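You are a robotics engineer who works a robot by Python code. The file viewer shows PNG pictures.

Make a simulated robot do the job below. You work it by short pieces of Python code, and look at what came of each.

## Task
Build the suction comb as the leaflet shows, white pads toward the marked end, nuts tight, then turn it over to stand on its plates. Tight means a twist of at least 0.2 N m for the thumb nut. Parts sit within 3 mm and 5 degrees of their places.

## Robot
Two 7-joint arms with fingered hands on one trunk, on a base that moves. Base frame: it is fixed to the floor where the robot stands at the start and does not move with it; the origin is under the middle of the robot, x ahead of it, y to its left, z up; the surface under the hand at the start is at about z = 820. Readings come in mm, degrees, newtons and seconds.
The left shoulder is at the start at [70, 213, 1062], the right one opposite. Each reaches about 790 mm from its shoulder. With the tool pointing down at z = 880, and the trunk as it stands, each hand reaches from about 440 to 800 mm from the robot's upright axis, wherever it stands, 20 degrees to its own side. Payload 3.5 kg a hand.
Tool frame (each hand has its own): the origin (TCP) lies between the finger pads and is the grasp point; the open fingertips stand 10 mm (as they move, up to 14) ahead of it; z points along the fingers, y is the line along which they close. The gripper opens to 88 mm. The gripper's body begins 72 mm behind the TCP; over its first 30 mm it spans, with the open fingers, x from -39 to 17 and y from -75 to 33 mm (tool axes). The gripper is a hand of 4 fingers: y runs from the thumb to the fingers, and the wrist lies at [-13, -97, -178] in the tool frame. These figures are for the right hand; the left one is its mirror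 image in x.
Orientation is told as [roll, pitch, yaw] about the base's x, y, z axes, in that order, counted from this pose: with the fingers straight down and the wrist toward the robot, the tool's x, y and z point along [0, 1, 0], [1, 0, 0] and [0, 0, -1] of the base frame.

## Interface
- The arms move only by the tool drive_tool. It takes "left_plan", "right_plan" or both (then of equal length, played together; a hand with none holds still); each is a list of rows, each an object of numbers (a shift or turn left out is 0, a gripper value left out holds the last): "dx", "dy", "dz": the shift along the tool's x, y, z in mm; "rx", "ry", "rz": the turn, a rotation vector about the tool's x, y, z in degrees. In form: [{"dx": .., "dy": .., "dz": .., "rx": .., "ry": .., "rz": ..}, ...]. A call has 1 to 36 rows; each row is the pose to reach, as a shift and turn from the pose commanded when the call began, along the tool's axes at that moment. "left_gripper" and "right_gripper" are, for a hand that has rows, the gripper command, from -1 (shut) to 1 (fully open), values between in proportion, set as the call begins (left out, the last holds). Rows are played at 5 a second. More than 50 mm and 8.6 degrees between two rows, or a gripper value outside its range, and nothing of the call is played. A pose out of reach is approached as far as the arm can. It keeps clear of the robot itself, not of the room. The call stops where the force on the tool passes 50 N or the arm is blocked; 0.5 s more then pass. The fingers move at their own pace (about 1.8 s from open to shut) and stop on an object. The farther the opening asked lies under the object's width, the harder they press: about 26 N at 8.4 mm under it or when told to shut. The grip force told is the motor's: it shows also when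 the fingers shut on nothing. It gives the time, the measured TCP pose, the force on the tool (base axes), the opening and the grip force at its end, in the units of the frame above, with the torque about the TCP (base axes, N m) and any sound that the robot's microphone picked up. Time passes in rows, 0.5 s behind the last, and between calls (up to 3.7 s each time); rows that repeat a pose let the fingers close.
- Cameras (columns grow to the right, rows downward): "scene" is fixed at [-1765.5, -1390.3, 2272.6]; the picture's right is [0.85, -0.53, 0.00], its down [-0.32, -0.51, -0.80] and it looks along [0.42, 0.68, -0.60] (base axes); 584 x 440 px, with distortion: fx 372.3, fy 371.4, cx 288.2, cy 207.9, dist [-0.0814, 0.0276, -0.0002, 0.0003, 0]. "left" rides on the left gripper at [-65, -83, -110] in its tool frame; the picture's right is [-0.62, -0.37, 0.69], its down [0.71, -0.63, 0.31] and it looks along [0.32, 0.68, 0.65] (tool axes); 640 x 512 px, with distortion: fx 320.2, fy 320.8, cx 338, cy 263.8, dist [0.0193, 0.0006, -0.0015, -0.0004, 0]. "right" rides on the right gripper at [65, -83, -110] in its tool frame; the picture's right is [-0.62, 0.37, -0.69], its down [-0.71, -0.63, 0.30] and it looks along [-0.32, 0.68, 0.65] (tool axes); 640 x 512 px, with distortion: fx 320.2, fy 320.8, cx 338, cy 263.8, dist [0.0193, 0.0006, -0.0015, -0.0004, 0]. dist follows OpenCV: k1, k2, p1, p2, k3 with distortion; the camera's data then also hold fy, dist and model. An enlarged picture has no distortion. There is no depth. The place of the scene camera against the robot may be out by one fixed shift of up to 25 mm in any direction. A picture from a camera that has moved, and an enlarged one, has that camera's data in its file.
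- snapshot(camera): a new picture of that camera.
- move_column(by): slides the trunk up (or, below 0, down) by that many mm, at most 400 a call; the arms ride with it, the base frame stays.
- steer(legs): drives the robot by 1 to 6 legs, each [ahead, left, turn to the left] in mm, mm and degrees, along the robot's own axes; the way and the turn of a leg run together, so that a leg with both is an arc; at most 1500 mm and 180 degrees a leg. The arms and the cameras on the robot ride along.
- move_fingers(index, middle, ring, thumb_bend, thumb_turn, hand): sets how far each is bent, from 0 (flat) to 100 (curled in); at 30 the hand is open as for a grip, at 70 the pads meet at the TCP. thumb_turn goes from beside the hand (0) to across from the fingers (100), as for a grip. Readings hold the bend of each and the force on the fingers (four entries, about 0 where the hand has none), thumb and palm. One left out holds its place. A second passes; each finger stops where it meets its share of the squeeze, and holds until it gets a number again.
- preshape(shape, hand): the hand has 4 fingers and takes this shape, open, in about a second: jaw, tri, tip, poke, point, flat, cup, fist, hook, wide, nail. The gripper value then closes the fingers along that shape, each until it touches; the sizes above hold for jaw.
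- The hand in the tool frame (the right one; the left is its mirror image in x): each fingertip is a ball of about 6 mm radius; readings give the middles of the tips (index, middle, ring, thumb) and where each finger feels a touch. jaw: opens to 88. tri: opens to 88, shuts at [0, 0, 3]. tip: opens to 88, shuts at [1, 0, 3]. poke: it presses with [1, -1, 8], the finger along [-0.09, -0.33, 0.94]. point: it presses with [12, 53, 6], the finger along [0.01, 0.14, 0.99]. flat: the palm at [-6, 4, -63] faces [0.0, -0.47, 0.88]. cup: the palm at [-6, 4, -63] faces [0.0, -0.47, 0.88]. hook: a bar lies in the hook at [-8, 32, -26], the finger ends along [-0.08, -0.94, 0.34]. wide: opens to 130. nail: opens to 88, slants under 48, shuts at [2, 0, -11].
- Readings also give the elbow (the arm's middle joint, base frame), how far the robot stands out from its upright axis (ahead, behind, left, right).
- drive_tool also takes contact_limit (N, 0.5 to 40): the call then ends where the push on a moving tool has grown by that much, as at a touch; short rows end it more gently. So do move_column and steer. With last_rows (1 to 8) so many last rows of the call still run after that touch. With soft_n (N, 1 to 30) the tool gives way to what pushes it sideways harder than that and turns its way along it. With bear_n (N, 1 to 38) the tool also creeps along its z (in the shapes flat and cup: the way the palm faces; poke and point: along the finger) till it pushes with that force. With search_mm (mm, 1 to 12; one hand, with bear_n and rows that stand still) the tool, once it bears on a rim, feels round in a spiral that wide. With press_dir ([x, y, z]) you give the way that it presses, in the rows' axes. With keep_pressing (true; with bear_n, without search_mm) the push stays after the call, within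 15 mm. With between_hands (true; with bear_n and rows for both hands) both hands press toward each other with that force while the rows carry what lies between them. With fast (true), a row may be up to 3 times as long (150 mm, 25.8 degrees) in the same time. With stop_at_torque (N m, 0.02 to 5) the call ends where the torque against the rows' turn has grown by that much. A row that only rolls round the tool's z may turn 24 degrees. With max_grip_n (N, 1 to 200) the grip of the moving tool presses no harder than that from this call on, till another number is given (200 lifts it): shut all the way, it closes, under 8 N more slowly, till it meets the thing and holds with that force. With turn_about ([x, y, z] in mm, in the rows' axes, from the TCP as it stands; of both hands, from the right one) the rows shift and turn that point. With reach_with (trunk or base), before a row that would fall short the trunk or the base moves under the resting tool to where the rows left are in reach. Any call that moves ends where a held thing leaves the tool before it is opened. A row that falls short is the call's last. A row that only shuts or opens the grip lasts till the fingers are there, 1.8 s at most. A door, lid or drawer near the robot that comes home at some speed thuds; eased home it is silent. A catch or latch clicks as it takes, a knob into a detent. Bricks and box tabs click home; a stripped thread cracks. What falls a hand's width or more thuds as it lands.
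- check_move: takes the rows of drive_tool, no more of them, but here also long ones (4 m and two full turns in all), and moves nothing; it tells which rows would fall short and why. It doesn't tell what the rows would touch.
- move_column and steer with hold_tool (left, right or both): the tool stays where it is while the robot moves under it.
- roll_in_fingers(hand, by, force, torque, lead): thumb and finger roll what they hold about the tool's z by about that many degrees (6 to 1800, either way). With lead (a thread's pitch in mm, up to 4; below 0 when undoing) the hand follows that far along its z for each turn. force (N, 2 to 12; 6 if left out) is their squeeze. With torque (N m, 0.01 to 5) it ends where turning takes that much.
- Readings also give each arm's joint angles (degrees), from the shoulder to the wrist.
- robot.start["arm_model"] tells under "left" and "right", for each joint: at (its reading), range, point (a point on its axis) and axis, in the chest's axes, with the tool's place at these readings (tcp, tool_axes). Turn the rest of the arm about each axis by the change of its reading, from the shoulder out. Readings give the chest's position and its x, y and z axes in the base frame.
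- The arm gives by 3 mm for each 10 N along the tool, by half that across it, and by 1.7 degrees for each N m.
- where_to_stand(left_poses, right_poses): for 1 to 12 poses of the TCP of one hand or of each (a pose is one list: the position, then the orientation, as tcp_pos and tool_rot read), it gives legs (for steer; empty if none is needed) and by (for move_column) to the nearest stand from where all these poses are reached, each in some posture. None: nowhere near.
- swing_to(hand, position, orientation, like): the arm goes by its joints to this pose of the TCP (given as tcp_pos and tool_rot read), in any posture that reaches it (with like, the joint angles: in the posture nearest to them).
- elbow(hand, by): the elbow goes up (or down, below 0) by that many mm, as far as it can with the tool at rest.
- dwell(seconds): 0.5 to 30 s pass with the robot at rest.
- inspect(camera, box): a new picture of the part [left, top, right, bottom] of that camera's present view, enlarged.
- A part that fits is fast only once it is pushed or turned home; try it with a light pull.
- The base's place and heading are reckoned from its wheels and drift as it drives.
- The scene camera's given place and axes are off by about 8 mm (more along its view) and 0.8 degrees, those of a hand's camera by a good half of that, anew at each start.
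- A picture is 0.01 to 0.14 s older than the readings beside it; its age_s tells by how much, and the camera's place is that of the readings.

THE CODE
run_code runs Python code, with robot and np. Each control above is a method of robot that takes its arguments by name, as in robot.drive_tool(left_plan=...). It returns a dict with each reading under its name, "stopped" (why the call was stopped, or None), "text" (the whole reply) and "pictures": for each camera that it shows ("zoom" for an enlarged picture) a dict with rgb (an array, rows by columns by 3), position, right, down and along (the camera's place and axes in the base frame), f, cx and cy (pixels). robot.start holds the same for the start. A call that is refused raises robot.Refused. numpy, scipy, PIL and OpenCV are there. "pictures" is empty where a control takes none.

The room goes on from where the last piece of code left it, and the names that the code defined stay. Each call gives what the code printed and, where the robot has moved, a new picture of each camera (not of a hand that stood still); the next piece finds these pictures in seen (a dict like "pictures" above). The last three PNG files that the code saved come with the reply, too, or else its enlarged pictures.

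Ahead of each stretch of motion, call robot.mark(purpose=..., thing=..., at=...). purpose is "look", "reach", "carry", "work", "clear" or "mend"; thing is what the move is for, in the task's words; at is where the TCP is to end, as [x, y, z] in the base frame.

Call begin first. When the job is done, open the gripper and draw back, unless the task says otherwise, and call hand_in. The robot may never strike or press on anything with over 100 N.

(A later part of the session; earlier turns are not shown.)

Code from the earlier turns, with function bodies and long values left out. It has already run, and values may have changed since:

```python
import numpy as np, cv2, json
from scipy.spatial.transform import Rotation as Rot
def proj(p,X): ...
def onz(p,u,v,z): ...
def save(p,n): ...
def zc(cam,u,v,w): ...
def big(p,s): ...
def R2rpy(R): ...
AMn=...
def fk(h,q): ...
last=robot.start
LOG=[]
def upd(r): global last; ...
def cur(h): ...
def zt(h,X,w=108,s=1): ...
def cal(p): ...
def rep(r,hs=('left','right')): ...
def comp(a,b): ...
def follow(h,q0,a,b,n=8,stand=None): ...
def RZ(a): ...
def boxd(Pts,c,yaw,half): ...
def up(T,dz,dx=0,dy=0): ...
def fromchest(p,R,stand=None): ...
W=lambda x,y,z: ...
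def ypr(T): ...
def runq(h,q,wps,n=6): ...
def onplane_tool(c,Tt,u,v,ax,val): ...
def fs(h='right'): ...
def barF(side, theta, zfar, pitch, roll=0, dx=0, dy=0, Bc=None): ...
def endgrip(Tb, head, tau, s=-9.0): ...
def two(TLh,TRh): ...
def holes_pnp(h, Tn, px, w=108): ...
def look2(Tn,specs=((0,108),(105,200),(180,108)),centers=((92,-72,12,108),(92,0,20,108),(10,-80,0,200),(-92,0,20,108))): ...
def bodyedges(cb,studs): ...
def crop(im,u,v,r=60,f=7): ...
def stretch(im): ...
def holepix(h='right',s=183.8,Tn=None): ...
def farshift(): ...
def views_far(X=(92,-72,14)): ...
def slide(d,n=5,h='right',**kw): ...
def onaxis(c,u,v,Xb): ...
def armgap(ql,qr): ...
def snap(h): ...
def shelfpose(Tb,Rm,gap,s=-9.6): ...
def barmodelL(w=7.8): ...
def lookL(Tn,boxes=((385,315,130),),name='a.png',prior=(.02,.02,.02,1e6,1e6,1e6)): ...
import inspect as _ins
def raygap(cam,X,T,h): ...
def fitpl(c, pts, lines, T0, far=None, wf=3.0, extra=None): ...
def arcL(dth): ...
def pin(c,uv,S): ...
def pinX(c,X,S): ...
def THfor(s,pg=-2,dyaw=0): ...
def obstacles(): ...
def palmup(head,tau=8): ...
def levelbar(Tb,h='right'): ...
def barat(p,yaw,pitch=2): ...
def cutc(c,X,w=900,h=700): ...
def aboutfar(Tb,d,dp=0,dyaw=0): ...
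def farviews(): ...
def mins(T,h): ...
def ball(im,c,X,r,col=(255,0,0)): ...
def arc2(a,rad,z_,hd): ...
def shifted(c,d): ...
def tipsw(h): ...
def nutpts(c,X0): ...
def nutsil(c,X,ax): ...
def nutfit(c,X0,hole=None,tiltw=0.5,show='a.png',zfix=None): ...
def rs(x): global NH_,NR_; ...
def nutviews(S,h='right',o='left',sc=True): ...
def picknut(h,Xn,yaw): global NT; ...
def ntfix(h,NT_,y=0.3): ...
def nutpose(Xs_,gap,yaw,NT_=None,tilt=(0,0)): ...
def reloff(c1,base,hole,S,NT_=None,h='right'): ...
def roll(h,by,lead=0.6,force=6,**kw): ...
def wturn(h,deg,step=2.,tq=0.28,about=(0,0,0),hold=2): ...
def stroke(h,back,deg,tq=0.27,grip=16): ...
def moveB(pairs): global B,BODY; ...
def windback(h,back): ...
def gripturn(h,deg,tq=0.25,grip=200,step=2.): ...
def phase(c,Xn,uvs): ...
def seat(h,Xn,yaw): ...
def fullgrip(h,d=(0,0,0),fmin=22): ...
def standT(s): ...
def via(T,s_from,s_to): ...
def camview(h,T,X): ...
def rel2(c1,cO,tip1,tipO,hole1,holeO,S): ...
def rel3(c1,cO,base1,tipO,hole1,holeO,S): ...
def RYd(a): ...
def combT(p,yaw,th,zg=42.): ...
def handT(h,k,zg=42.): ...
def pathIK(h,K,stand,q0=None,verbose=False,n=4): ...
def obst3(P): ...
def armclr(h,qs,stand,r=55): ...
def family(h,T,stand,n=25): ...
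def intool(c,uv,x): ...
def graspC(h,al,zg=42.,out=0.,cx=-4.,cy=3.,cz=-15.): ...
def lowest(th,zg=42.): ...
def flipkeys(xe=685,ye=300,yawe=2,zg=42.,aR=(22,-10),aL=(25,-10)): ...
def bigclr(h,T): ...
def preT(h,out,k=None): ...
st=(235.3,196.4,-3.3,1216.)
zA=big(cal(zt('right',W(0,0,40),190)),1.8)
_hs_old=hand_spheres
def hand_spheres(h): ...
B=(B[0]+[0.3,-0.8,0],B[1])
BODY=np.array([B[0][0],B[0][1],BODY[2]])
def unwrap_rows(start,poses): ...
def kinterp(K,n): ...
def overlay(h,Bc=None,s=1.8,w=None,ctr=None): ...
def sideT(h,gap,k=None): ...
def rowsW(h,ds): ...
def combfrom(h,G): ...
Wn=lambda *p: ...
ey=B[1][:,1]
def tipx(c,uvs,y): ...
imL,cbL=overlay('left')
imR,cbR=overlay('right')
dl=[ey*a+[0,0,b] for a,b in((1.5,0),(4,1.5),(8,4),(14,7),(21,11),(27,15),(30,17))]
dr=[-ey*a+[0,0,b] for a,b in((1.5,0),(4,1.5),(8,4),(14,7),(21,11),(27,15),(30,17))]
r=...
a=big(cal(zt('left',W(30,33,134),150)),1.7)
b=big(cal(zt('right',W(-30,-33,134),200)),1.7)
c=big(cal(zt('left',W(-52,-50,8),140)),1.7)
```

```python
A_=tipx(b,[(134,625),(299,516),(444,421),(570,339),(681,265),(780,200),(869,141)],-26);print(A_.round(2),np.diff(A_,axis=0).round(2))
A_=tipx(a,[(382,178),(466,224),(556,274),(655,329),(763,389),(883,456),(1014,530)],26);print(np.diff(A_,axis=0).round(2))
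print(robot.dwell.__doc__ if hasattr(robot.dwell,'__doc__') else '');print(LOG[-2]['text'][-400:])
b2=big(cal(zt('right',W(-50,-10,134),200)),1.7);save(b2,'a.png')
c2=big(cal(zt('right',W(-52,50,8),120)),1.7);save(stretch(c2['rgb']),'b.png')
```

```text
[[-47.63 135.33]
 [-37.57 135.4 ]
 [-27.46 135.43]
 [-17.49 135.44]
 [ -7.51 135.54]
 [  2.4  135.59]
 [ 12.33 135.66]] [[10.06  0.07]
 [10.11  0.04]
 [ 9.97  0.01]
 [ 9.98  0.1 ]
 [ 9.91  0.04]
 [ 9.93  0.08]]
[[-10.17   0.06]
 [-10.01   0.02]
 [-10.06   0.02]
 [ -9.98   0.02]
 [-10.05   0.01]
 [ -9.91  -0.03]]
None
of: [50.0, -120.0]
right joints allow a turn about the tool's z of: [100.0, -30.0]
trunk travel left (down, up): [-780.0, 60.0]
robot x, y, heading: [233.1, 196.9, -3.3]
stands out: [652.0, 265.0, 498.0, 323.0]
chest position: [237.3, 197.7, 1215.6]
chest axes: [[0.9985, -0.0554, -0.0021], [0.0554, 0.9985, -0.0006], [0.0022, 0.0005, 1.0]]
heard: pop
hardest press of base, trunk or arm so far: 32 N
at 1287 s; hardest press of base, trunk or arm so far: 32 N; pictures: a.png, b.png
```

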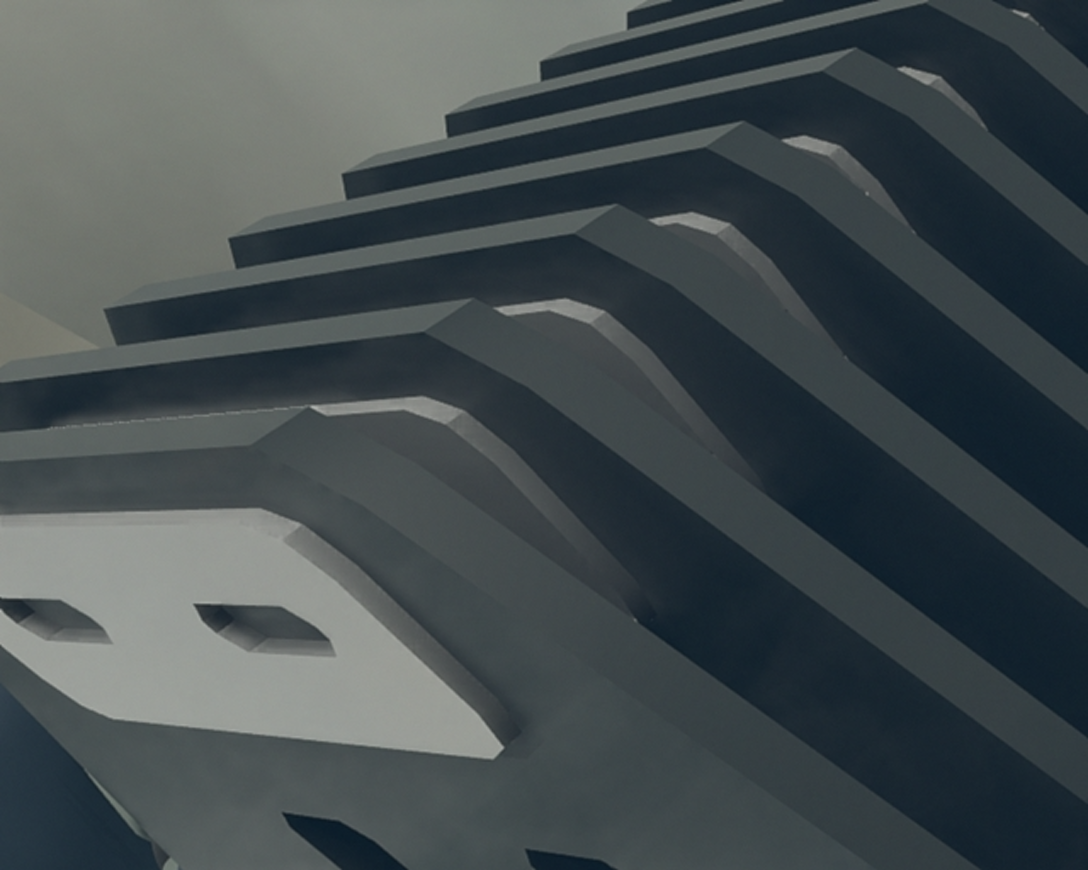

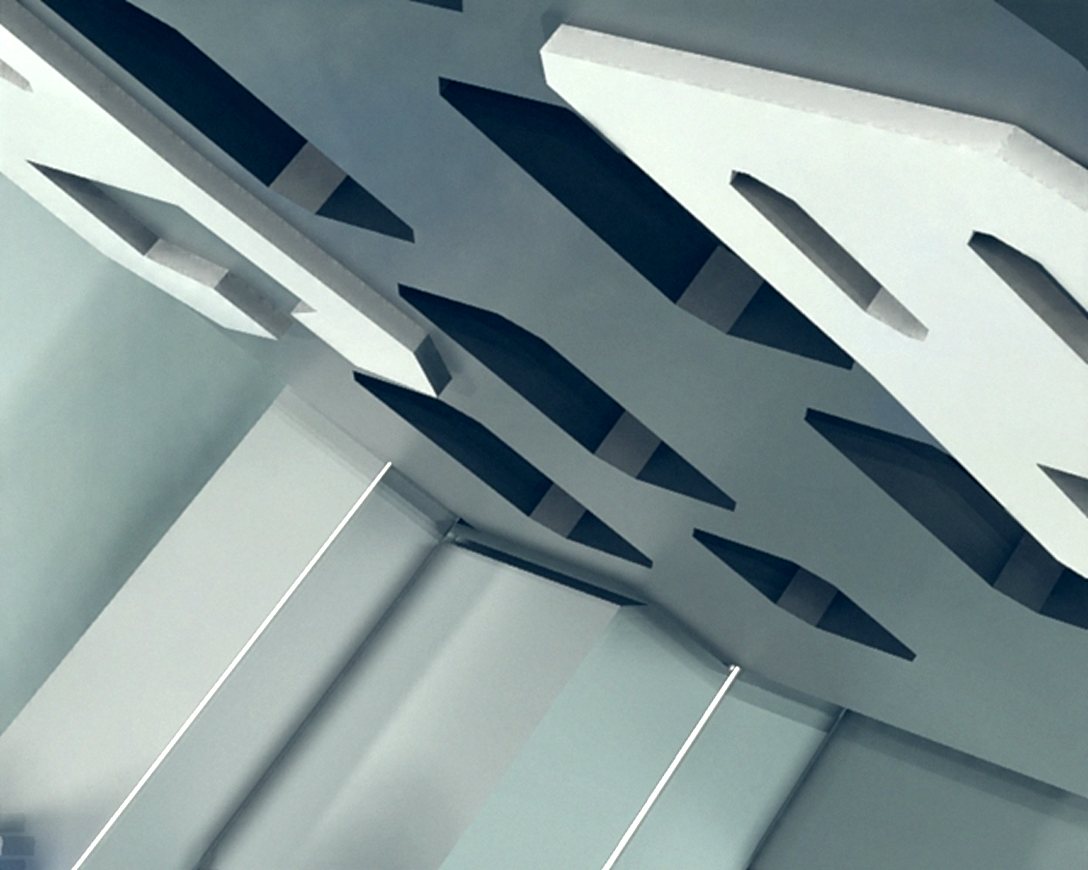

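```python
save(big(cal(zt('left',W(-80,-20,-5),200)),1.7),'a.png');save(big(cal(zt('right',W(-80,20,-5),220)),1.7),'b.png')
im=zA['rgb'][620:922,250:800];save(cv2.resize(im,None,fx=2,fy=2,interpolation=cv2.INTER_CUBIC),'c.png')
```

```text
at 1287 s; hardest press of base, trunk or arm so far: 32 N; pictures: a.png, b.png, c.png
```

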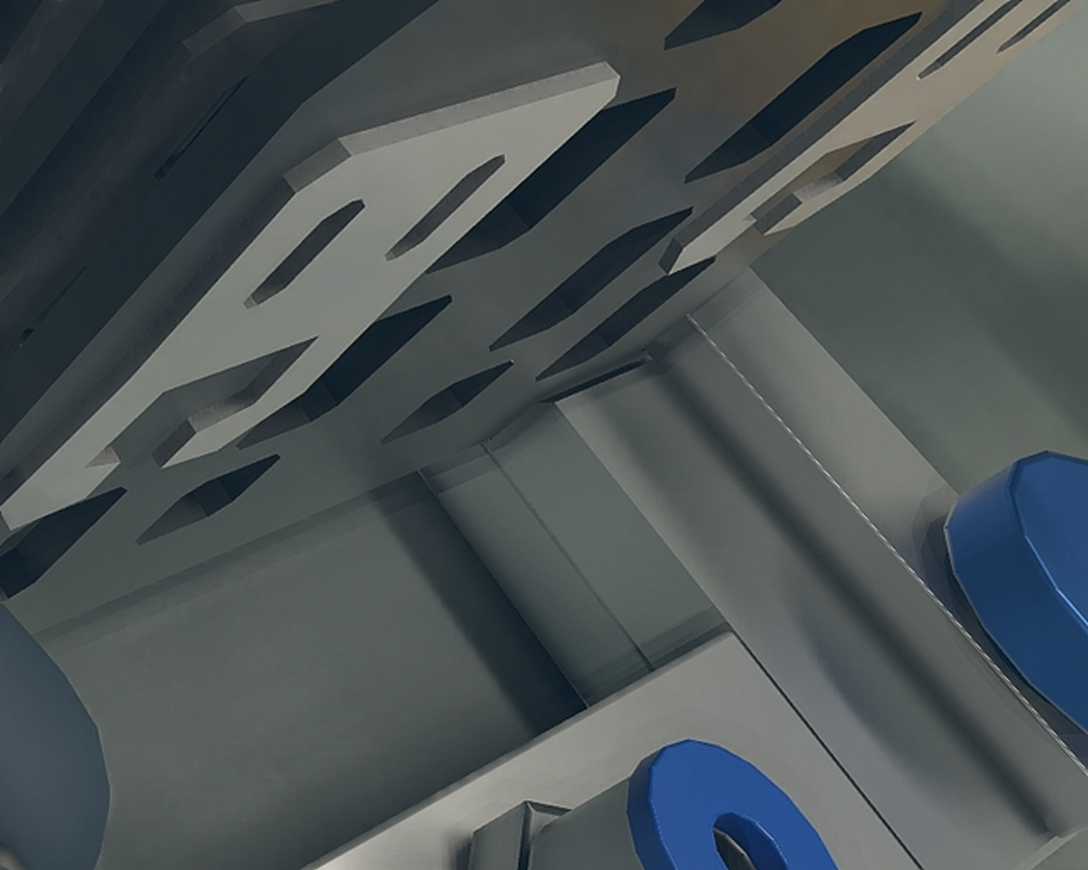

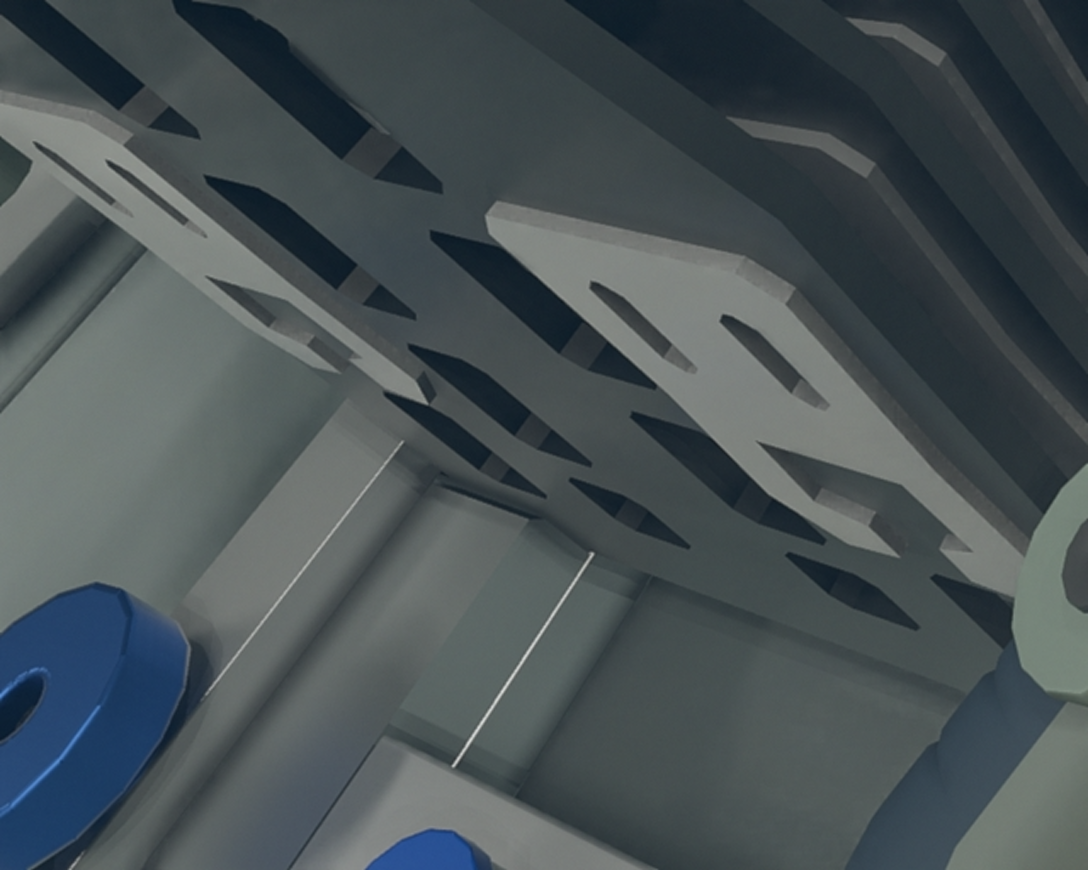

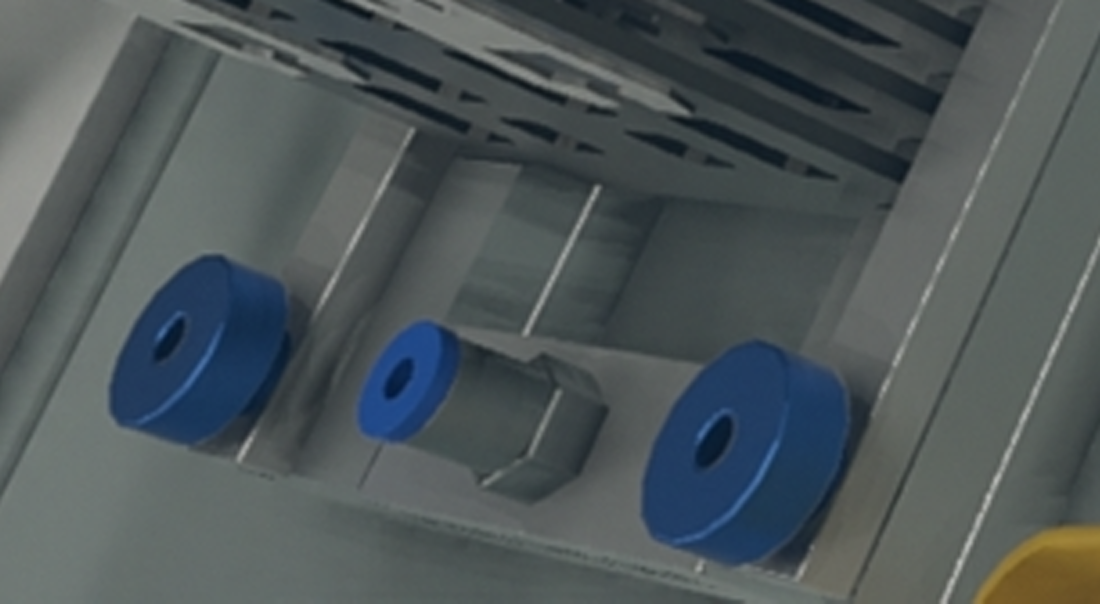

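```python
ca=big(cal(zt('left',W(-80,-20,-5),200)),1.7);cb=big(cal(zt('right',W(-80,20,-5),220)),1.7)
def bz(c,uv,z): return (B[1].T@(onz(c,*uv,B[0][2]+z)-B[0])).round(1)
print('L: cross inner',bz(ca,(735,632),0),bz(ca,(320,862),0),'rail inner',bz(ca,(557,403),0),bz(ca,(920,868),0),'bar inner',bz(ca,(688,315),7.3),bz(ca,(850,525),7.3),'bar outer',bz(ca,(750,268),7.3),bz(ca,(958,495),7.3))
print('R: cross inner',bz(cb,(385,735),0),bz(cb,(650,866),0),'rail inner',bz(cb,(530,518),0),bz(cb,(290,868),0),'bar inner',bz(cb,(403,442),7.3),bz(cb,(210,690),7.3),'bar outer',bz(cb,(347,398),7.3),bz(cb,(183,598),7.3))
print('nut NL',bz(cb,(15,705),21.1),'fit',bz(ca,(738,848),25))
print([(l['time_s'],l['left_opening'],l['left_fingertips']) for l in LOG if l['left_shape']=='jaw'][:1])
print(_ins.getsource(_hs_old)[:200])
```

```text
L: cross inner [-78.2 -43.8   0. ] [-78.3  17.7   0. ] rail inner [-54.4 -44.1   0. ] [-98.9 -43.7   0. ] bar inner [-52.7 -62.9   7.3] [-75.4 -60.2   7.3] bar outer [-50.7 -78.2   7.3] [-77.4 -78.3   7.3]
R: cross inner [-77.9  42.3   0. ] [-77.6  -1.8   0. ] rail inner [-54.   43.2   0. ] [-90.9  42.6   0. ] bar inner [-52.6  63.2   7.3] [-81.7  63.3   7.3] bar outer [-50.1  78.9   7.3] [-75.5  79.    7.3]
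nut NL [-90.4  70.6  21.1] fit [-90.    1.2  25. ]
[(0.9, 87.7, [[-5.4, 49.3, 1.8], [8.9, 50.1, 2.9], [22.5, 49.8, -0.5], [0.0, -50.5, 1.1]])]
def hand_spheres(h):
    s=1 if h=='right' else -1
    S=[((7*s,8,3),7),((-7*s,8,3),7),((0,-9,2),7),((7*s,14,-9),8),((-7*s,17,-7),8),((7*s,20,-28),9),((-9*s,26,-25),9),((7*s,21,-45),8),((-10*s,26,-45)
at 1287 s; hardest press of base, trunk or arm so far: 32 N; pictures: 2097_zoom.png, 2099_zoom.png
```

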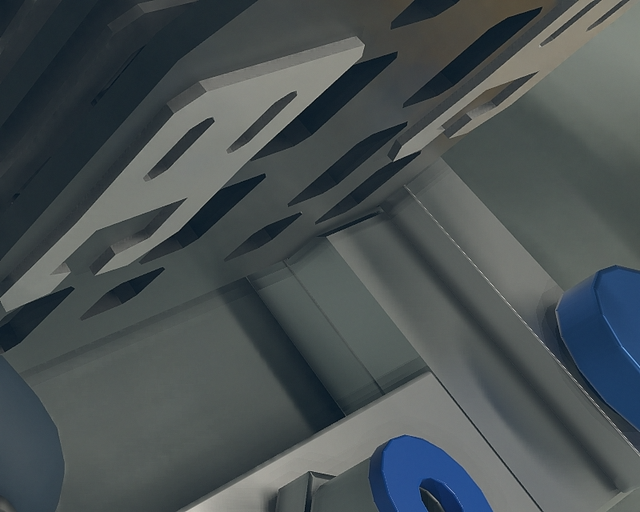

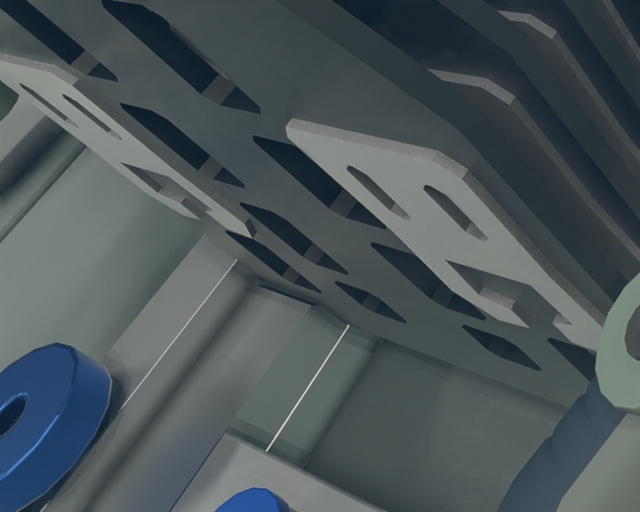

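```python
B=(B[0]+B[1]@[1.6,-0.5,0],B[1]);BODY=np.array([B[0][0],B[0][1],BODY[2]]);YB=BODY[2]
EB=np.array([104.3,0,-24.4]);E0=W(*EB);print(E0)
def combE(th,Exy,yaw=None,lift=0.):
    R=RZ(YB if yaw is None else yaw)@RYd(th);return (np.r_[Exy,820+lift]-R@EB,R)
def crossG(tau=15,zm=-11.5,ym=-4.,rho=0):
    t=np.radians(tau);z=np.array([np.sin(t),0,-np.cos(t)]);y=np.array([np.cos(t),0,np.sin(t)]);R=np.c_[np.cross(y,z),y,z]@RYd(rho)
    return (np.array([-92,ym,zm])-R@[0,0,2.5],R)
def railG(h,xg=-30.,de=12.,yt=70.5,out=0.):
    s=1 if h=='right' else -1;d=np.radians(de);z=np.array([np.sin(d),s*np.cos(d),0]);y=np.array([0,0,1.]);R=np.c_[np.cross(y,z),y,z]
    return (np.array([xg,-s*yt,-8.55])-R@np.array([-6.*s,0,2.7+out]),R)
ql=np.array(last['left_joint angles']);qr=np.array(last['right_joint angles'])
for xe in(860,835):
    Ts=[comp(combE(th,E0[:2]+[(xe-E0[0])*f,0]),crossG()) for th,f in((0,0),(20,.4),(40,.85),(55,1),(70,1),(80,1))]
    print('xE',xe);runq('left',ql,[cur('left'),up(Ts[0],60)]+Ts)
    for th in(62,70,78):
        C=combE(th,[xe,E0[1]])
        for h,q in(('right',qr),('left',ql)):
            T=comp(C,railG(h));qq,_,m,e=follow(h,q,cur(h),T,6)
            print('  ',th,h,T[0].round(),R2rpy(T[1]).round(),qq.round(),round(m),round(e),bigclr(h,T),armclr(h,[qq],st))
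```

```text
[925.19 305.2  820.  ]
xE 860
   [728. 309. 895.] [ -0. -15.  -2.] [ 91  37  61 121  50  64 -19] 111 23 0.0
   [728. 309. 835.] [ -0. -15.  -2.] [ 92  29  43 113  23  65 -28] 26 24 0.0
   [719. 308. 902.] [ 0.  5. -2.] [109  27  49 115  50  29  -8] 47 29 0.0
   [729. 307. 958.] [ 0. 25. -2.] [121  20  43  99  48 -12 -13] 40 31 0.0
   [760. 305. 990.] [-0. 40. -2.] [119   7  33  72  47 -45 -22] 33 30 0.0
   [ 807.  303. 1010.] [-0. 55. -2.] [ 97  -5   3  19   0 -96   7] 64 16 0.0
   [ 841.  302. 1017.] [ 0. 65. -2.] [  96   -5    4   19    0 -103    7] 7 12 57.8
   62 right [805. 235. 952.] [ 78. -28.  -2.] [ 63.  18.  62.  65. -50.  -4. -38.] 34 0 {'tray': 12, 'table': 58} {'tray': 27}
   62 left [811. 379. 952.] [-78. -28.  -2.] [ 51.  48.  83.  58. -51. -41. -28.] 33 0 {'posts': 47, 'table': 58, 'wplate': 51, 'handle': 30} {'posts': -8, 'wplate': 68, 'teal': 51, 'handle': 57}
   70 right [824. 235. 958.] [ 78. -20.  -2.] [ 68.  18.  58.  65. -45.  -1. -27.] 38 0 {'tray': 31, 'leaflet': 53} {'tray': 47}
   70 left [830. 378. 958.] [-78. -20.  -2.] [ 57.  49.  77.  59. -47. -38. -21.] 37 0 {'handle': 42} {'posts': 16, 'handle': 64}
   78 right [843. 234. 961.] [ 78. -12.  -2.] [ 72.  17.  57.  64. -39.  -0. -17.] 38 0 {'tray': 49, 'leaflet': 37} {'tray': 65}
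   78 left [849. 378. 961.] [-78. -12.  -2.] [ 63.  48.  73.  57. -41. -37. -14.] 43 0 {'handle': 56} {'posts': 39}
xE 835
   [728. 309. 895.] [ -0. -15.  -2.] [ 91  37  61 121  50  64 -19] 111 23 0.0
   [728. 309. 835.] [ -0. -15.  -2.] [ 92  29  43 113  23  65 -28] 26 24 0.0
   [709. 308. 902.] [ 0.  5. -2.] [110  27  48 117  50  30  -6] 47 27 0.0
   [707. 307. 958.] [ 0. 25. -2.] [122  21  43 105  48  -9 -10] 39 28 0.0
   [735. 305. 990.] [-0. 40. -2.] [122  10  36  82  47 -40 -19] 31 33 0.0
   [ 782.  303. 1010.] [-0. 55. -2.] [108  -7   8  42  24 -84 -13] 47 16 0.0
   [ 816.  302. 1017.] [ 0. 65. -2.] [  96   -5    4   19    0 -104    7] 33 11 35.8
   62 right [780. 235. 952.] [ 78. -28.  -2.] [ 63.  21.  62.  73. -51.  -2. -44.] 33 0 {'tray': 12, 'table': 58} {'tray': 27}
   62 left [786. 379. 952.] [-78. -28.  -2.] [ 51.  53.  80.  67. -52. -38. -31.] 32 0 {'posts': 22, 'table': 58, 'wplate': 51, 'handle': 44} {'posts': -17, 'teal': 43}
   70 right [799. 235. 958.] [ 78. -20.  -2.] [ 69.  21.  58.  74. -47.   2. -32.] 37 0 {'tray': 31} {'tray': 48}
   70 left [805. 378. 958.] [-78. -20.  -2.] [ 58.  53.  74.  68. -47. -34. -25.] 37 0 {'posts': 39, 'handle': 50} {'posts': 6, 'teal': 66}
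   78 right [818. 234. 961.] [ 78. -12.  -2.] [ 73.  20.  55.  73. -41.   4. -21.] 38 0 {'tray': 49, 'leaflet': 60} {'tray': 65}
   78 left [824. 378. 961.] [-78. -12.  -2.] [ 64.  53.  70.  67. -41. -33. -18.] 43 0 {'handle': 59} {'posts': 29}
at 1287 s; hardest press of base, trunk or arm so far: 32 N; pictures: none, as the robot has not moved
```

```python
import inspect as _ins
for c in ('left','right'):
    save(snap(c),f'now_{c}.png')
z=zc('scene',*proj(snap('scene'),[820,309,880]),110);save(z,'now_scene.png')
print(last['text'])
```

```text
time_s: 1286.9
left_tcp_pos: [822.0, 380.9, 900.4]
left_tool_rot: [-65.0, 0.1, -2.4]
left_wrist_force: [-0.2, 0.4, 0.4]
left_torque: [0.02, -0.02, -0.02]
left_opening: 129.8
left_finger_force: 0.1
left_shape: wide
left_bend: [13.0, 15.0, 12.0, 0.0, 100.0]
left_finger forces: [0.0, 0.0, 0.0, 0.0, 0.1, 0.0]
left_fingertips: [[-4.9, 69.9, -12.6], [9.5, 71.5, -11.2], [22.7, 70.7, -14.3], [0.2, -70.6, -13.3]]
left_joint angles: [72.0, 54.4, 63.0, 73.6, -21.2, -25.9, -25.0]
left_elbow: [507.7, 616.9, 1146.1]
right_tcp_pos: [811.8, 244.5, 901.6]
right_tool_rot: [68.0, 0.2, -2.5]
right_wrist_force: [-0.2, 0.2, 0.3]
right_torque: [-0.03, -0.04, -0.01]
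right_opening: 130.2
right_finger_force: 0.1
right_shape: wide
right_bend: [13.0, 15.0, 12.0, 0.0, 100.0]
right_finger forces: [0.1, 0.1, 0.1, 0.0, 0.0, 0.0]
right_fingertips: [[5.1, 69.2, -12.2], [-9.4, 71.1, -10.2], [-22.4, 70.4, -15.2], [-0.3, -71.1, -13.5]]
right_joint angles: [80.8, 15.0, 43.7, 75.3, -31.0, 12.3, -7.3]
right_elbow: [572.5, -94.1, 1150.7]
left joints allow a turn about the tool's z of: [40.0, -120.0]
right joints allow a turn about the tool's z of: [110.0, -40.0]
trunk travel left (down, up): [-780.0, 60.0]
robot x, y, heading: [233.2, 196.9, -3.3]
stands out: [658.0, 265.0, 510.0, 345.0]
chest position: [238.1, 198.5, 1215.8]
chest axes: [[0.9984, -0.0557, -0.0034], [0.0557, 0.9984, -0.0011], [0.0035, 0.0009, 1.0]]
hardest press of base, trunk or arm so far: 32 N
at 1287 s; hardest press of base, trunk or arm so far: 32 N; pictures: now_left.png, now_right.png, now_scene.png
```

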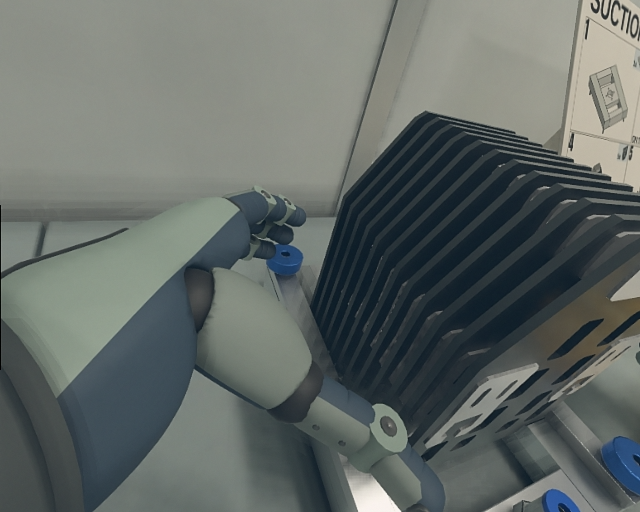

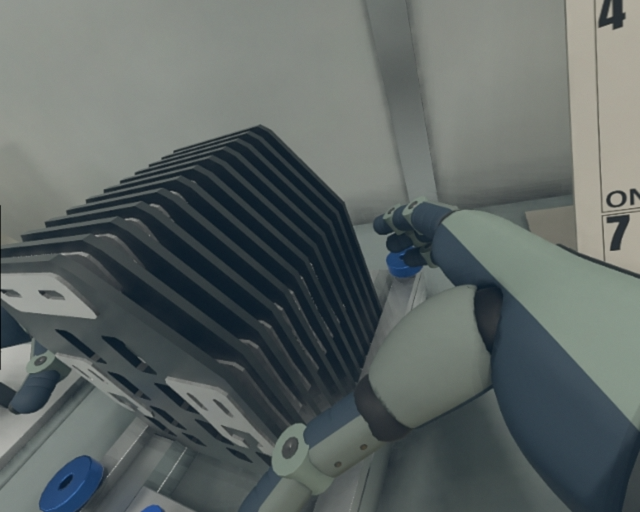

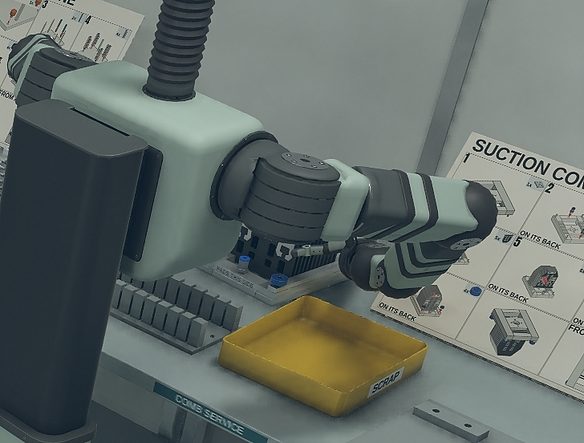

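```python
seen_=set()
for r in LOG:
    for h in('left','right'):
        if r.get(h+'_shape') in('jaw','wide') and h+'_fingertips' in r:
            k=(h,r[h+'_shape'],round(r[h+'_opening']/4),r[h+'_finger_force']>3)
            if k not in seen_:
                seen_.add(k);print(r['time_s'],h,r[h+'_shape'],r[h+'_opening'],r[h+'_finger_force'],r[h+'_bend'],r[h+'_fingertips'])
print(B,E0,EB,YB,st)
```

```text
0.9 left jaw 87.7 0.0 [30.0, 30.0, 30.0, 30.0, 97.0] [[-5.4, 49.3, 1.8], [8.9, 50.1, 2.9], [22.5, 49.8, -0.5], [0.0, -50.5, 1.1]]
57.0 left jaw 30.4 0.1 [57.0, 57.0, 56.0, 56.0, 100.0] [[-5.2, 21.8, 3.9], [9.0, 21.2, 2.6], [22.4, 21.9, 0.4], [0.3, -20.9, 1.9]]
58.5 left jaw 9.4 0.0 [67.0, 66.0, 66.0, 65.0, 100.0] [[-4.9, 10.0, 2.9], [8.9, 10.2, 3.2], [22.7, 11.8, -0.4], [-0.2, -10.3, 1.9]]
60.8 left jaw 10.2 0.0 [66.0, 66.0, 66.0, 65.0, 100.0] [[-4.9, 11.2, 2.4], [9.1, 10.3, 4.1], [22.7, 11.8, -0.4], [0.1, -11.0, 1.9]]
1179.7 right wide 126.9 0.1 [14.0, 18.0, 20.0, 0.0, 100.0] [[5.0, 68.9, -11.4], [-9.8, 66.9, -8.2], [-23.1, 61.8, -8.4], [-2.0, -69.5, -11.2]]
1186.4 left wide 119.2 0.0 [12.0, 17.0, 18.0, 0.0, 100.0] [[-4.4, 68.3, -8.3], [9.3, 68.3, -9.1], [24.2, 64.4, -10.4], [0.9, -69.4, -12.5]]
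1189.2 left wide 128.8 0.1 [12.0, 15.0, 12.0, 0.0, 100.0] [[-5.4, 70.5, -11.7], [8.6, 71.8, -11.2], [22.5, 71.6, -14.4], [0.1, -71.4, -13.3]]
1206.5 left wide 123.6 5.0 [14.0, 21.0, 20.0, 0.0, 100.0] [[-5.0, 70.1, -11.6], [9.1, 63.4, -5.0], [23.0, 62.2, -6.7], [2.3, -70.0, -12.5]]
1206.5 right wide 122.5 4.5 [16.0, 22.0, 20.0, 0.0, 100.0] [[4.1, 68.4, -9.7], [-8.4, 62.1, -3.6], [-23.2, 62.7, -7.0], [-0.5, -70.9, -11.9]]
1211.8 left wide 112.7 25.5 [22.0, 24.0, 23.0, 0.0, 100.0] [[-3.8, 62.0, -8.1], [8.8, 59.7, -1.5], [23.0, 59.6, -5.6], [1.1, -59.8, -4.6]]
1228.0 left wide 109.8 26.4 [24.0, 25.0, 24.0, 0.0, 100.0] [[-4.8, 59.9, -5.9], [9.3, 57.9, -1.4], [23.2, 58.3, -3.8], [3.5, -60.8, -3.4]]
1235.6 right wide 110.1 26.3 [22.0, 24.0, 23.0, 0.0, 100.0] [[5.3, 61.9, -5.7], [-10.1, 58.5, -0.4], [-22.8, 58.6, -4.0], [-3.8, -58.8, -4.0]]
1242.6 left wide 106.0 26.3 [25.0, 25.0, 23.0, 0.0, 100.0] [[-2.0, 59.2, -5.7], [9.9, 56.8, 0.2], [23.9, 58.5, -4.5], [7.7, -53.3, -3.3]]
1242.6 right wide 105.8 25.7 [23.0, 24.0, 23.0, 0.0, 100.0] [[2.2, 60.1, -5.9], [-10.1, 58.5, -0.4], [-24.0, 59.7, -4.1], [-8.6, -51.3, -2.1]]
1258.7 right wide 98.9 5.5 [21.0, 24.0, 23.0, 0.0, 100.0] [[5.4, 61.4, -5.8], [-7.2, 58.0, -1.1], [-21.8, 59.0, -4.8], [-7.1, -59.1, -3.5]]
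1286.9 right wide 130.2 0.1 [13.0, 15.0, 12.0, 0.0, 100.0] [[5.1, 69.2, -12.2], [-9.4, 71.1, -10.2], [-22.4, 70.4, -15.2], [-0.3, -71.1, -13.5]]
(array([820.97, 309.41, 844.4 ]), array([[ 1.  ,  0.04,  0.  ],
       [-0.04,  1.  ,  0.  ],
       [ 0.  ,  0.  ,  1.  ]])) [925.19 305.2  820.  ] [104.3   0.  -24.4] -2.31450204004571 (235.3, 196.4, -3.3, 1216.0)
at 1287 s; hardest press of base, trunk or arm so far: 32 N; pictures: none, as the robot has not moved
```

```python
print(obstacles())
for h in('left','right'): print(h,AMn[h]['rg'].tolist())
def jaw_spheres(h,op):
    s=1 if h=='right' else -1;f=op/88.;S=[]
    for x,k in((5,0),(-9,1),(-23,1)):
        zt_=3 if x>-20 else 0.3
        cl=[((6.5,zt_),6.5),((14+3*k,-9),7.5),((20+6*k,-26),8.5),((21+5*k,-45),8.5),((20+4*k,-63),10)]
        o_=[(50,zt_),(53,-10),(54,-24),(42,-45),(26,-63)]
        for (c,r_),o in zip(cl,o_): S.append(((x*s,c[0]+(o[0]-c[0])*f,c[1]+(o[1]-c[1])*f),r_))
    for (c,r_),o in zip([((-7,2),6.5),((-19,-12),9),((-32,-38),12),((-42,-58),16)],[(-50,1),(-48,-15),(-42,-40),(-42,-58)]):
        S.append(((0,c[0]+(o[0]-c[0])*f,c[1]+(o[1]-c[1])*f),r_))
    Sp,Sr=_hs_old(h);return np.vstack([np.array([x[0] for x in S],float),Sp[18:]]),np.r_[[x[1] for x in S],Sr[18:]]
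def combd(P,Bc):
    Q=(P-Bc[0])@Bc[1];o={}
    def bx(c,hf): return boxd(Q,c,0,hf)
    def cyl(c,r_,z0,z1):
        a=np.hypot(Q[:,0]-c[0],Q[:,1]-c[1])-r_;b=np.maximum(z0-Q[:,2],Q[:,2]-z1);return np.hypot(np.maximum(a,0),np.maximum(b,0))+np.minimum(np.maximum(a,b),0)
    o['rail']=np.minimum(bx((0,61.75,-12.2),(104.3,18.25,12.2)),bx((0,-61.75,-12.2),(104.3,18.25,12.2)))
    o['bar']=np.minimum(bx((0,72,3.65),(104.3,8,3.65)),bx((0,-72,3.65),(104.3,8,3.65)))
    o['cross']=np.minimum(bx((-92,0,-12.2),(12.35,44,12.2)),bx((92,0,-12.2),(12.35,44,12.2)))
    o['stack']=np.minimum(bx((0,0,44.5),(54.3,62.5,44.5)),bx((0,0,100),(54.3,45,37)))
    o['nut']=np.min([cyl((a,b),12.9,7,21) for a in(-91.9,91.9) for b in(-71.9,71.9)],0)
    o['fit']=np.min([cyl((a,0),7,0,25) for a in(-91.9,91.9)],0)
    return o
def hclr(h,T,op,Bc,lim=60):
    Sp,Sr=jaw_spheres(h,op);P=T[0]+Sp@T[1].T;o=combd(P,Bc);o.update({k:v for k,v in obst3(P).items() if k not in('stack','body')})
    return {k:(round(float((v-Sr).min()),1),int((v-Sr).argmin())) for k,v in o.items() if (v-Sr).min()<lim}
G=crossG()
print(hclr('left',comp(B,G),31,B));print(hclr('left',comp(B,G),24.7,B))
qL=np.array(last['left_joint angles']);qR=np.array(last['right_joint angles'])
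for xE in(835,):
  for th in(62,70,75,80,90):
    Bc=combE(th,(xE,309))
    for xg,de in((-30,12),(-38,12),(-38,20),(-60,20)):
        T=comp(Bc,railG('left',xg,de));q,t_,m_,e_=follow('left',qL,cur('left'),T,8,st)
        print(th,xg,de,T[0].round(),q.round(),round(m_),round(e_,1),fromchest(fk('left',q)[2][3],np.eye(3),st)[0].round(),armclr('left',[q],st),{k:v for k,v in hclr('left',T,32,Bc).items() if k in('posts','wplate','table','handle')})
```

```text
[('tray', (611.5, 72, 843), 5, (114, 103, 23)), ('body', (np.float64(820.971000407383), np.float64(309.4122986883683), 845), np.float64(-2.31450204004571), (105, 81, 25)), ('posts', (604, 640, 878), 4, (14, 98, 59)), ('table', (700, 200, 720), 4, (340, 1200, 100)), ('rackbase', (536, 346, 843), 2.85, (52, 140, 23)), ('stack', (np.float64(821.0209596176538), np.float64(309.410279453584), 908), np.float64(-2.31450204004571), (54.25, 62, 73))]
left [[-66.0, 170.0], [-23.0, 147.0], [-147.0, 147.0], [2.0, 144.0], [-84.0, 84.0], [-115.0, 115.0], [-172.0, 172.0]]
right [[-66.0, 170.0], [-23.0, 147.0], [-147.0, 147.0], [2.0, 144.0], [-84.0, 84.0], [-115.0, 115.0], [-172.0, 172.0]]
{'rail': (18.0, 10), 'bar': (37.5, 11), 'cross': (1.7, 10), 'stack': (1.8, 7), 'nut': (38.3, 12), 'fit': (9.5, 5), 'table': (1.5, 15), 'rackbase': (45.2, 23)}
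{'rail': (18.0, 11), 'bar': (37.5, 11), 'cross': (-1.3, 10), 'stack': (3.7, 12), 'nut': (37.3, 11), 'fit': (7.3, 5), 'table': (2.2, 15), 'rackbase': (45.2, 23)}
62 -30 12 [786. 383. 952.] [ 50.  53.  81.  67. -52. -39. -31.] 32 0.0 [ 478.  614. 1085.] {'posts': -17, 'teal': 41} {'posts': (22.5, 22), 'table': (57.6, 22), 'wplate': (51.2, 22), 'handle': (42.3, 22)}
62 -38 12 [782. 383. 959.] [ 51.  55.  80.  70. -52. -37. -32.] 32 0.0 [ 475.  620. 1093.] {'posts': -11, 'teal': 45} {'posts': (18.7, 22), 'wplate': (58.6, 22), 'handle': (49.6, 22)}
62 -38 20 [782. 382. 959.] [ 61.  60.  68.  80. -47. -28. -40.] 37 0.0 [ 475.  636. 1125.] {'posts': -3, 'teal': 62} {'posts': (9.9, 22)}
62 -60 20 [772. 383. 978.] [ 66.  63.  65.  86. -46. -26. -41.] 38 0.0 [ 466.  648. 1142.] {'posts': 10} {'posts': (10.4, 22)}
70 -30 12 [805. 382. 958.] [ 58.  54.  74.  67. -47. -35. -24.] 37 0.0 [ 490.  616. 1105.] {'posts': 6, 'teal': 65} {'posts': (39.4, 22), 'handle': (48.5, 22)}
70 -38 12 [802. 382. 965.] [ 59.  55.  73.  70. -47. -34. -25.] 37 0.0 [ 488.  621. 1112.] {'posts': 12, 'teal': 68} {'posts': (37.9, 22), 'handle': (56.0, 22)}
70 -38 20 [802. 381. 965.] [ 69.  59.  63.  79. -41. -26. -32.] 43 0.0 [ 487.  635. 1144.] {'posts': 25} {'posts': (37.3, 22)}
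70 -60 20 [794. 382. 986.] [ 74.  62.  61.  85. -39. -24. -33.] 45 0.0 [ 478.  645. 1160.] {'posts': 38} {'posts': (42.9, 22)}
75 -30 12 [817. 382. 960.] [ 62.  53.  71.  67. -44. -34. -20.] 40 0.0 [ 498.  614. 1115.] {'posts': 21} {'posts': (52.6, 22), 'handle': (53.9, 22)}
75 -38 12 [815. 382. 968.] [ 64.  55.  70.  69. -43. -33. -20.] 41 0.0 [ 496.  619. 1122.] {'posts': 26} {'posts': (52.5, 22)}
75 -38 20 [815. 381. 968.] [ 73.  58.  61.  78. -37. -26. -28.] 47 0.0 [ 494.  631. 1153.] {'posts': 42} {'posts': (55.5, 22)}
75 -60 20 [809. 381. 989.] [ 78.  61.  59.  83. -34. -24. -28.] 50 0.0 [ 486.  641. 1168.] {'posts': 56} {}
80 -30 12 [829. 381. 961.] [ 65.  52.  69.  66. -41. -34. -15.] 43 0.0 [ 506.  611. 1123.] {'posts': 34} {}
80 -38 12 [828. 381. 969.] [ 67.  54.  68.  68. -40. -33. -15.] 44 0.0 [ 504.  615. 1130.] {'posts': 40} {}
80 -38 20 [828. 380. 969.] [ 76.  57.  60.  76. -32. -26. -23.] 52 0.0 [ 503.  626. 1160.] {'posts': 59} {}
80 -60 20 [824. 380. 991.] [ 81.  59.  59.  81. -30. -25. -23.] 54 0.0 [ 496.  635. 1175.] {} {}
90 -30 12 [854. 380. 961.] [ 70.  49.  66.  61. -33. -35.  -6.] 51 0.0 [ 522.  599. 1134.] {'posts': 60} {}
90 -38 12 [854. 380. 969.] [ 72.  50.  65.  62. -32. -35.  -6.] 52 0.0 [ 521.  603. 1140.] {'posts': 66} {}
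90 -38 20 [854. 379. 969.] [ 80.  52.  59.  69. -24. -30. -13.] 60 0.0 [ 522.  611. 1168.] {} {}
90 -60 20 [854. 379. 991.] [ 84.  54.  59.  73. -21. -29. -13.] 62 0.0 [ 518.  618. 1182.] {} {}
at 1287 s; hardest press of base, trunk or arm so far: 32 N; pictures: none, as the robot has not moved
```

```python
def railG(h,xg=-38.,de=12.,al=8.,yi=67.5,out=0.):
    s=1 if h=='right' else -1;d=np.radians(de);z=np.array([np.sin(d),s*np.cos(d),0]);y=np.array([0,0,1.]);R=np.c_[np.cross(y,z),y,z]
    R=R@Rot.from_rotvec([np.radians(al),0,0]).as_matrix()
    hw=(31.7+12)/2/np.cos(np.radians(al))
    return (np.array([xg-10.8,-s*yi,7.3+6])-R@np.array([5.*s,hw,3.7+out]),R)
for h in('left','right'):
    g=railG(h);s=1 if h=='right' else -1
    print(h,g[0].round(1),'z',g[1][:,2].round(2),[ (g[0]+g[1]@np.array(t)).round(1).tolist() for t in((5*s,22,3.7),(-9*s,22,2.7),(-23*s,22,.4),(0,-22,1.9))])
def poseth(th,xE,yE=309.):
    # rolls without sliding: far edge to 90 deg, then on the ends of bars / nuts
    if th<=90: return combE(th,(xE,yE))
    B9=combE(90,(xE,yE));pv=np.array([104.5,0,7.3 if th<=91 else 21.]);Pw=B9[0]+B9[1]@pv;Pw[2]=820
    R=RZ(YB)@RYd(th);return (Pw-R@pv,R)
for xE in(835,845):
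  for th in(66,70):
    Bc=poseth(th,xE)
    for h,q0 in(('left',qL),('right',qR)):
      for out in(0,45):
        T=comp(Bc,railG(h,out=out));q,t_,m_,e_=follow(h,q0,cur(h),T,8,st)
        print(xE,th,h,out,T[0].round(),R2rpy(T[1]).round(),q.round(),round(m_),round(e_,1),fromchest(fk(h,q)[2][3],np.eye(3),st)[0].round(),armclr(h,[q],st),{k:v[0] for k,v in hclr(h,T,50,Bc).items() if k in('posts','wplate','table','handle','tray','leaflet')})
```

```text
left [-45.3  75.1  -8. ] z [ 0.21 -0.97 -0.14] [[-48.8, 67.5, 13.2], [-35.3, 71.4, 13.4], [-22.1, 76.5, 13.7], [-45.6, 76.3, -30.1]]
right [-45.3 -75.1  -8. ] z [ 0.21  0.97 -0.14] [[-48.8, -67.5, 13.2], [-35.3, -71.4, 13.4], [-22.1, -76.5, 13.7], [-45.6, -76.3, -30.1]]
835 66 left 0 [792. 386. 963.] [-75. -22. -11.] [ 59.  54.  75.  64. -46. -45. -25.] 38 0.0 [ 493.  616. 1110.] {'posts': 19} {'posts': 53.5, 'handle': 50.8}
835 66 left 45 [796. 429. 974.] [-75. -22. -11.] [ 56.  55.  81.  57. -47. -53. -20.] 37 0.0 [ 486.  620. 1106.] {'posts': 26} {'handle': 58.4}
835 66 right 0 [786. 236. 963.] [ 75. -22.   6.] [ 71.  22.  58.  74. -43.  -6. -34.] 38 0.0 [ 546. -126. 1110.] {'tray': 59} {'tray': 42.8}
835 66 right 45 [786. 192. 974.] [ 75. -22.   6.] [ 73.  29.  56.  78. -44.  -9. -33.] 39 0.0 [ 537. -157. 1124.] {} {'tray': 53.8, 'leaflet': 59.3}
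835 70 left 0 [802. 386. 966.] [-75. -18. -11.] [ 62.  53.  73.  63. -44. -44. -21.] 40 0.0 [ 499.  613. 1116.] {'posts': 30} {'handle': 55.9}
835 70 left 45 [807. 429. 977.] [-75. -18. -11.] [ 59.  54.  79.  56. -45. -53. -17.] 39 0.0 [ 493.  616. 1111.] {'posts': 37} {}
835 70 right 0 [796. 235. 966.] [ 75. -18.   6.] [ 73.  22.  57.  73. -41.  -5. -28.] 38 0.0 [ 551. -123. 1118.] {'tray': 67} {'tray': 50.9}
835 70 right 45 [797. 192. 977.] [ 75. -18.   6.] [ 75.  28.  55.  76. -42.  -9. -27.] 39 0.0 [ 542. -153. 1132.] {} {'leaflet': 49.6}
845 66 left 0 [802. 386. 963.] [-75. -22. -11.] [ 59.  52.  76.  61. -46. -46. -24.] 38 0.0 [ 499.  608. 1105.] {'posts': 22} {'handle': 48.0}
845 66 left 45 [806. 429. 974.] [-75. -22. -11.] [ 56.  53.  83.  53. -47. -55. -19.] 37 0.0 [ 492.  611. 1100.] {'posts': 30} {'handle': 56.2}
845 66 right 0 [796. 236. 963.] [ 75. -22.   6.] [ 71.  21.  58.  71. -43.  -7. -32.] 38 0.0 [ 548. -120. 1108.] {'tray': 59} {'tray': 42.8}
845 66 right 45 [796. 192. 974.] [ 75. -22.   6.] [ 73.  28.  57.  75. -44. -10. -31.] 39 0.0 [ 539. -151. 1122.] {} {'tray': 53.8, 'leaflet': 50.7}
845 70 left 0 [812. 386. 966.] [-75. -18. -11.] [ 61.  51.  74.  59. -44. -46. -20.] 40 0.0 [ 505.  605. 1111.] {'posts': 34} {'handle': 54.2}
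845 70 left 45 [817. 429. 977.] [-75. -18. -11.] [ 58.  52.  81.  51. -45. -55. -15.] 39 0.0 [ 500.  607. 1105.] {'posts': 41} {}
845 70 right 0 [806. 235. 966.] [ 75. -18.   6.] [ 73.  21.  57.  70. -41.  -7. -26.] 38 0.0 [ 552. -117. 1116.] {'tray': 67} {'tray': 50.9, 'leaflet': 53.5}
845 70 right 45 [807. 192. 977.] [ 75. -18.   6.] [ 75.  27.  56.  73. -42. -10. -25.] 39 0.0 [ 544. -147. 1130.] {} {'leaflet': 40.7}
at 1287 s; hardest press of base, trunk or arm so far: 32 N; pictures: none, as the robot has not moved
```

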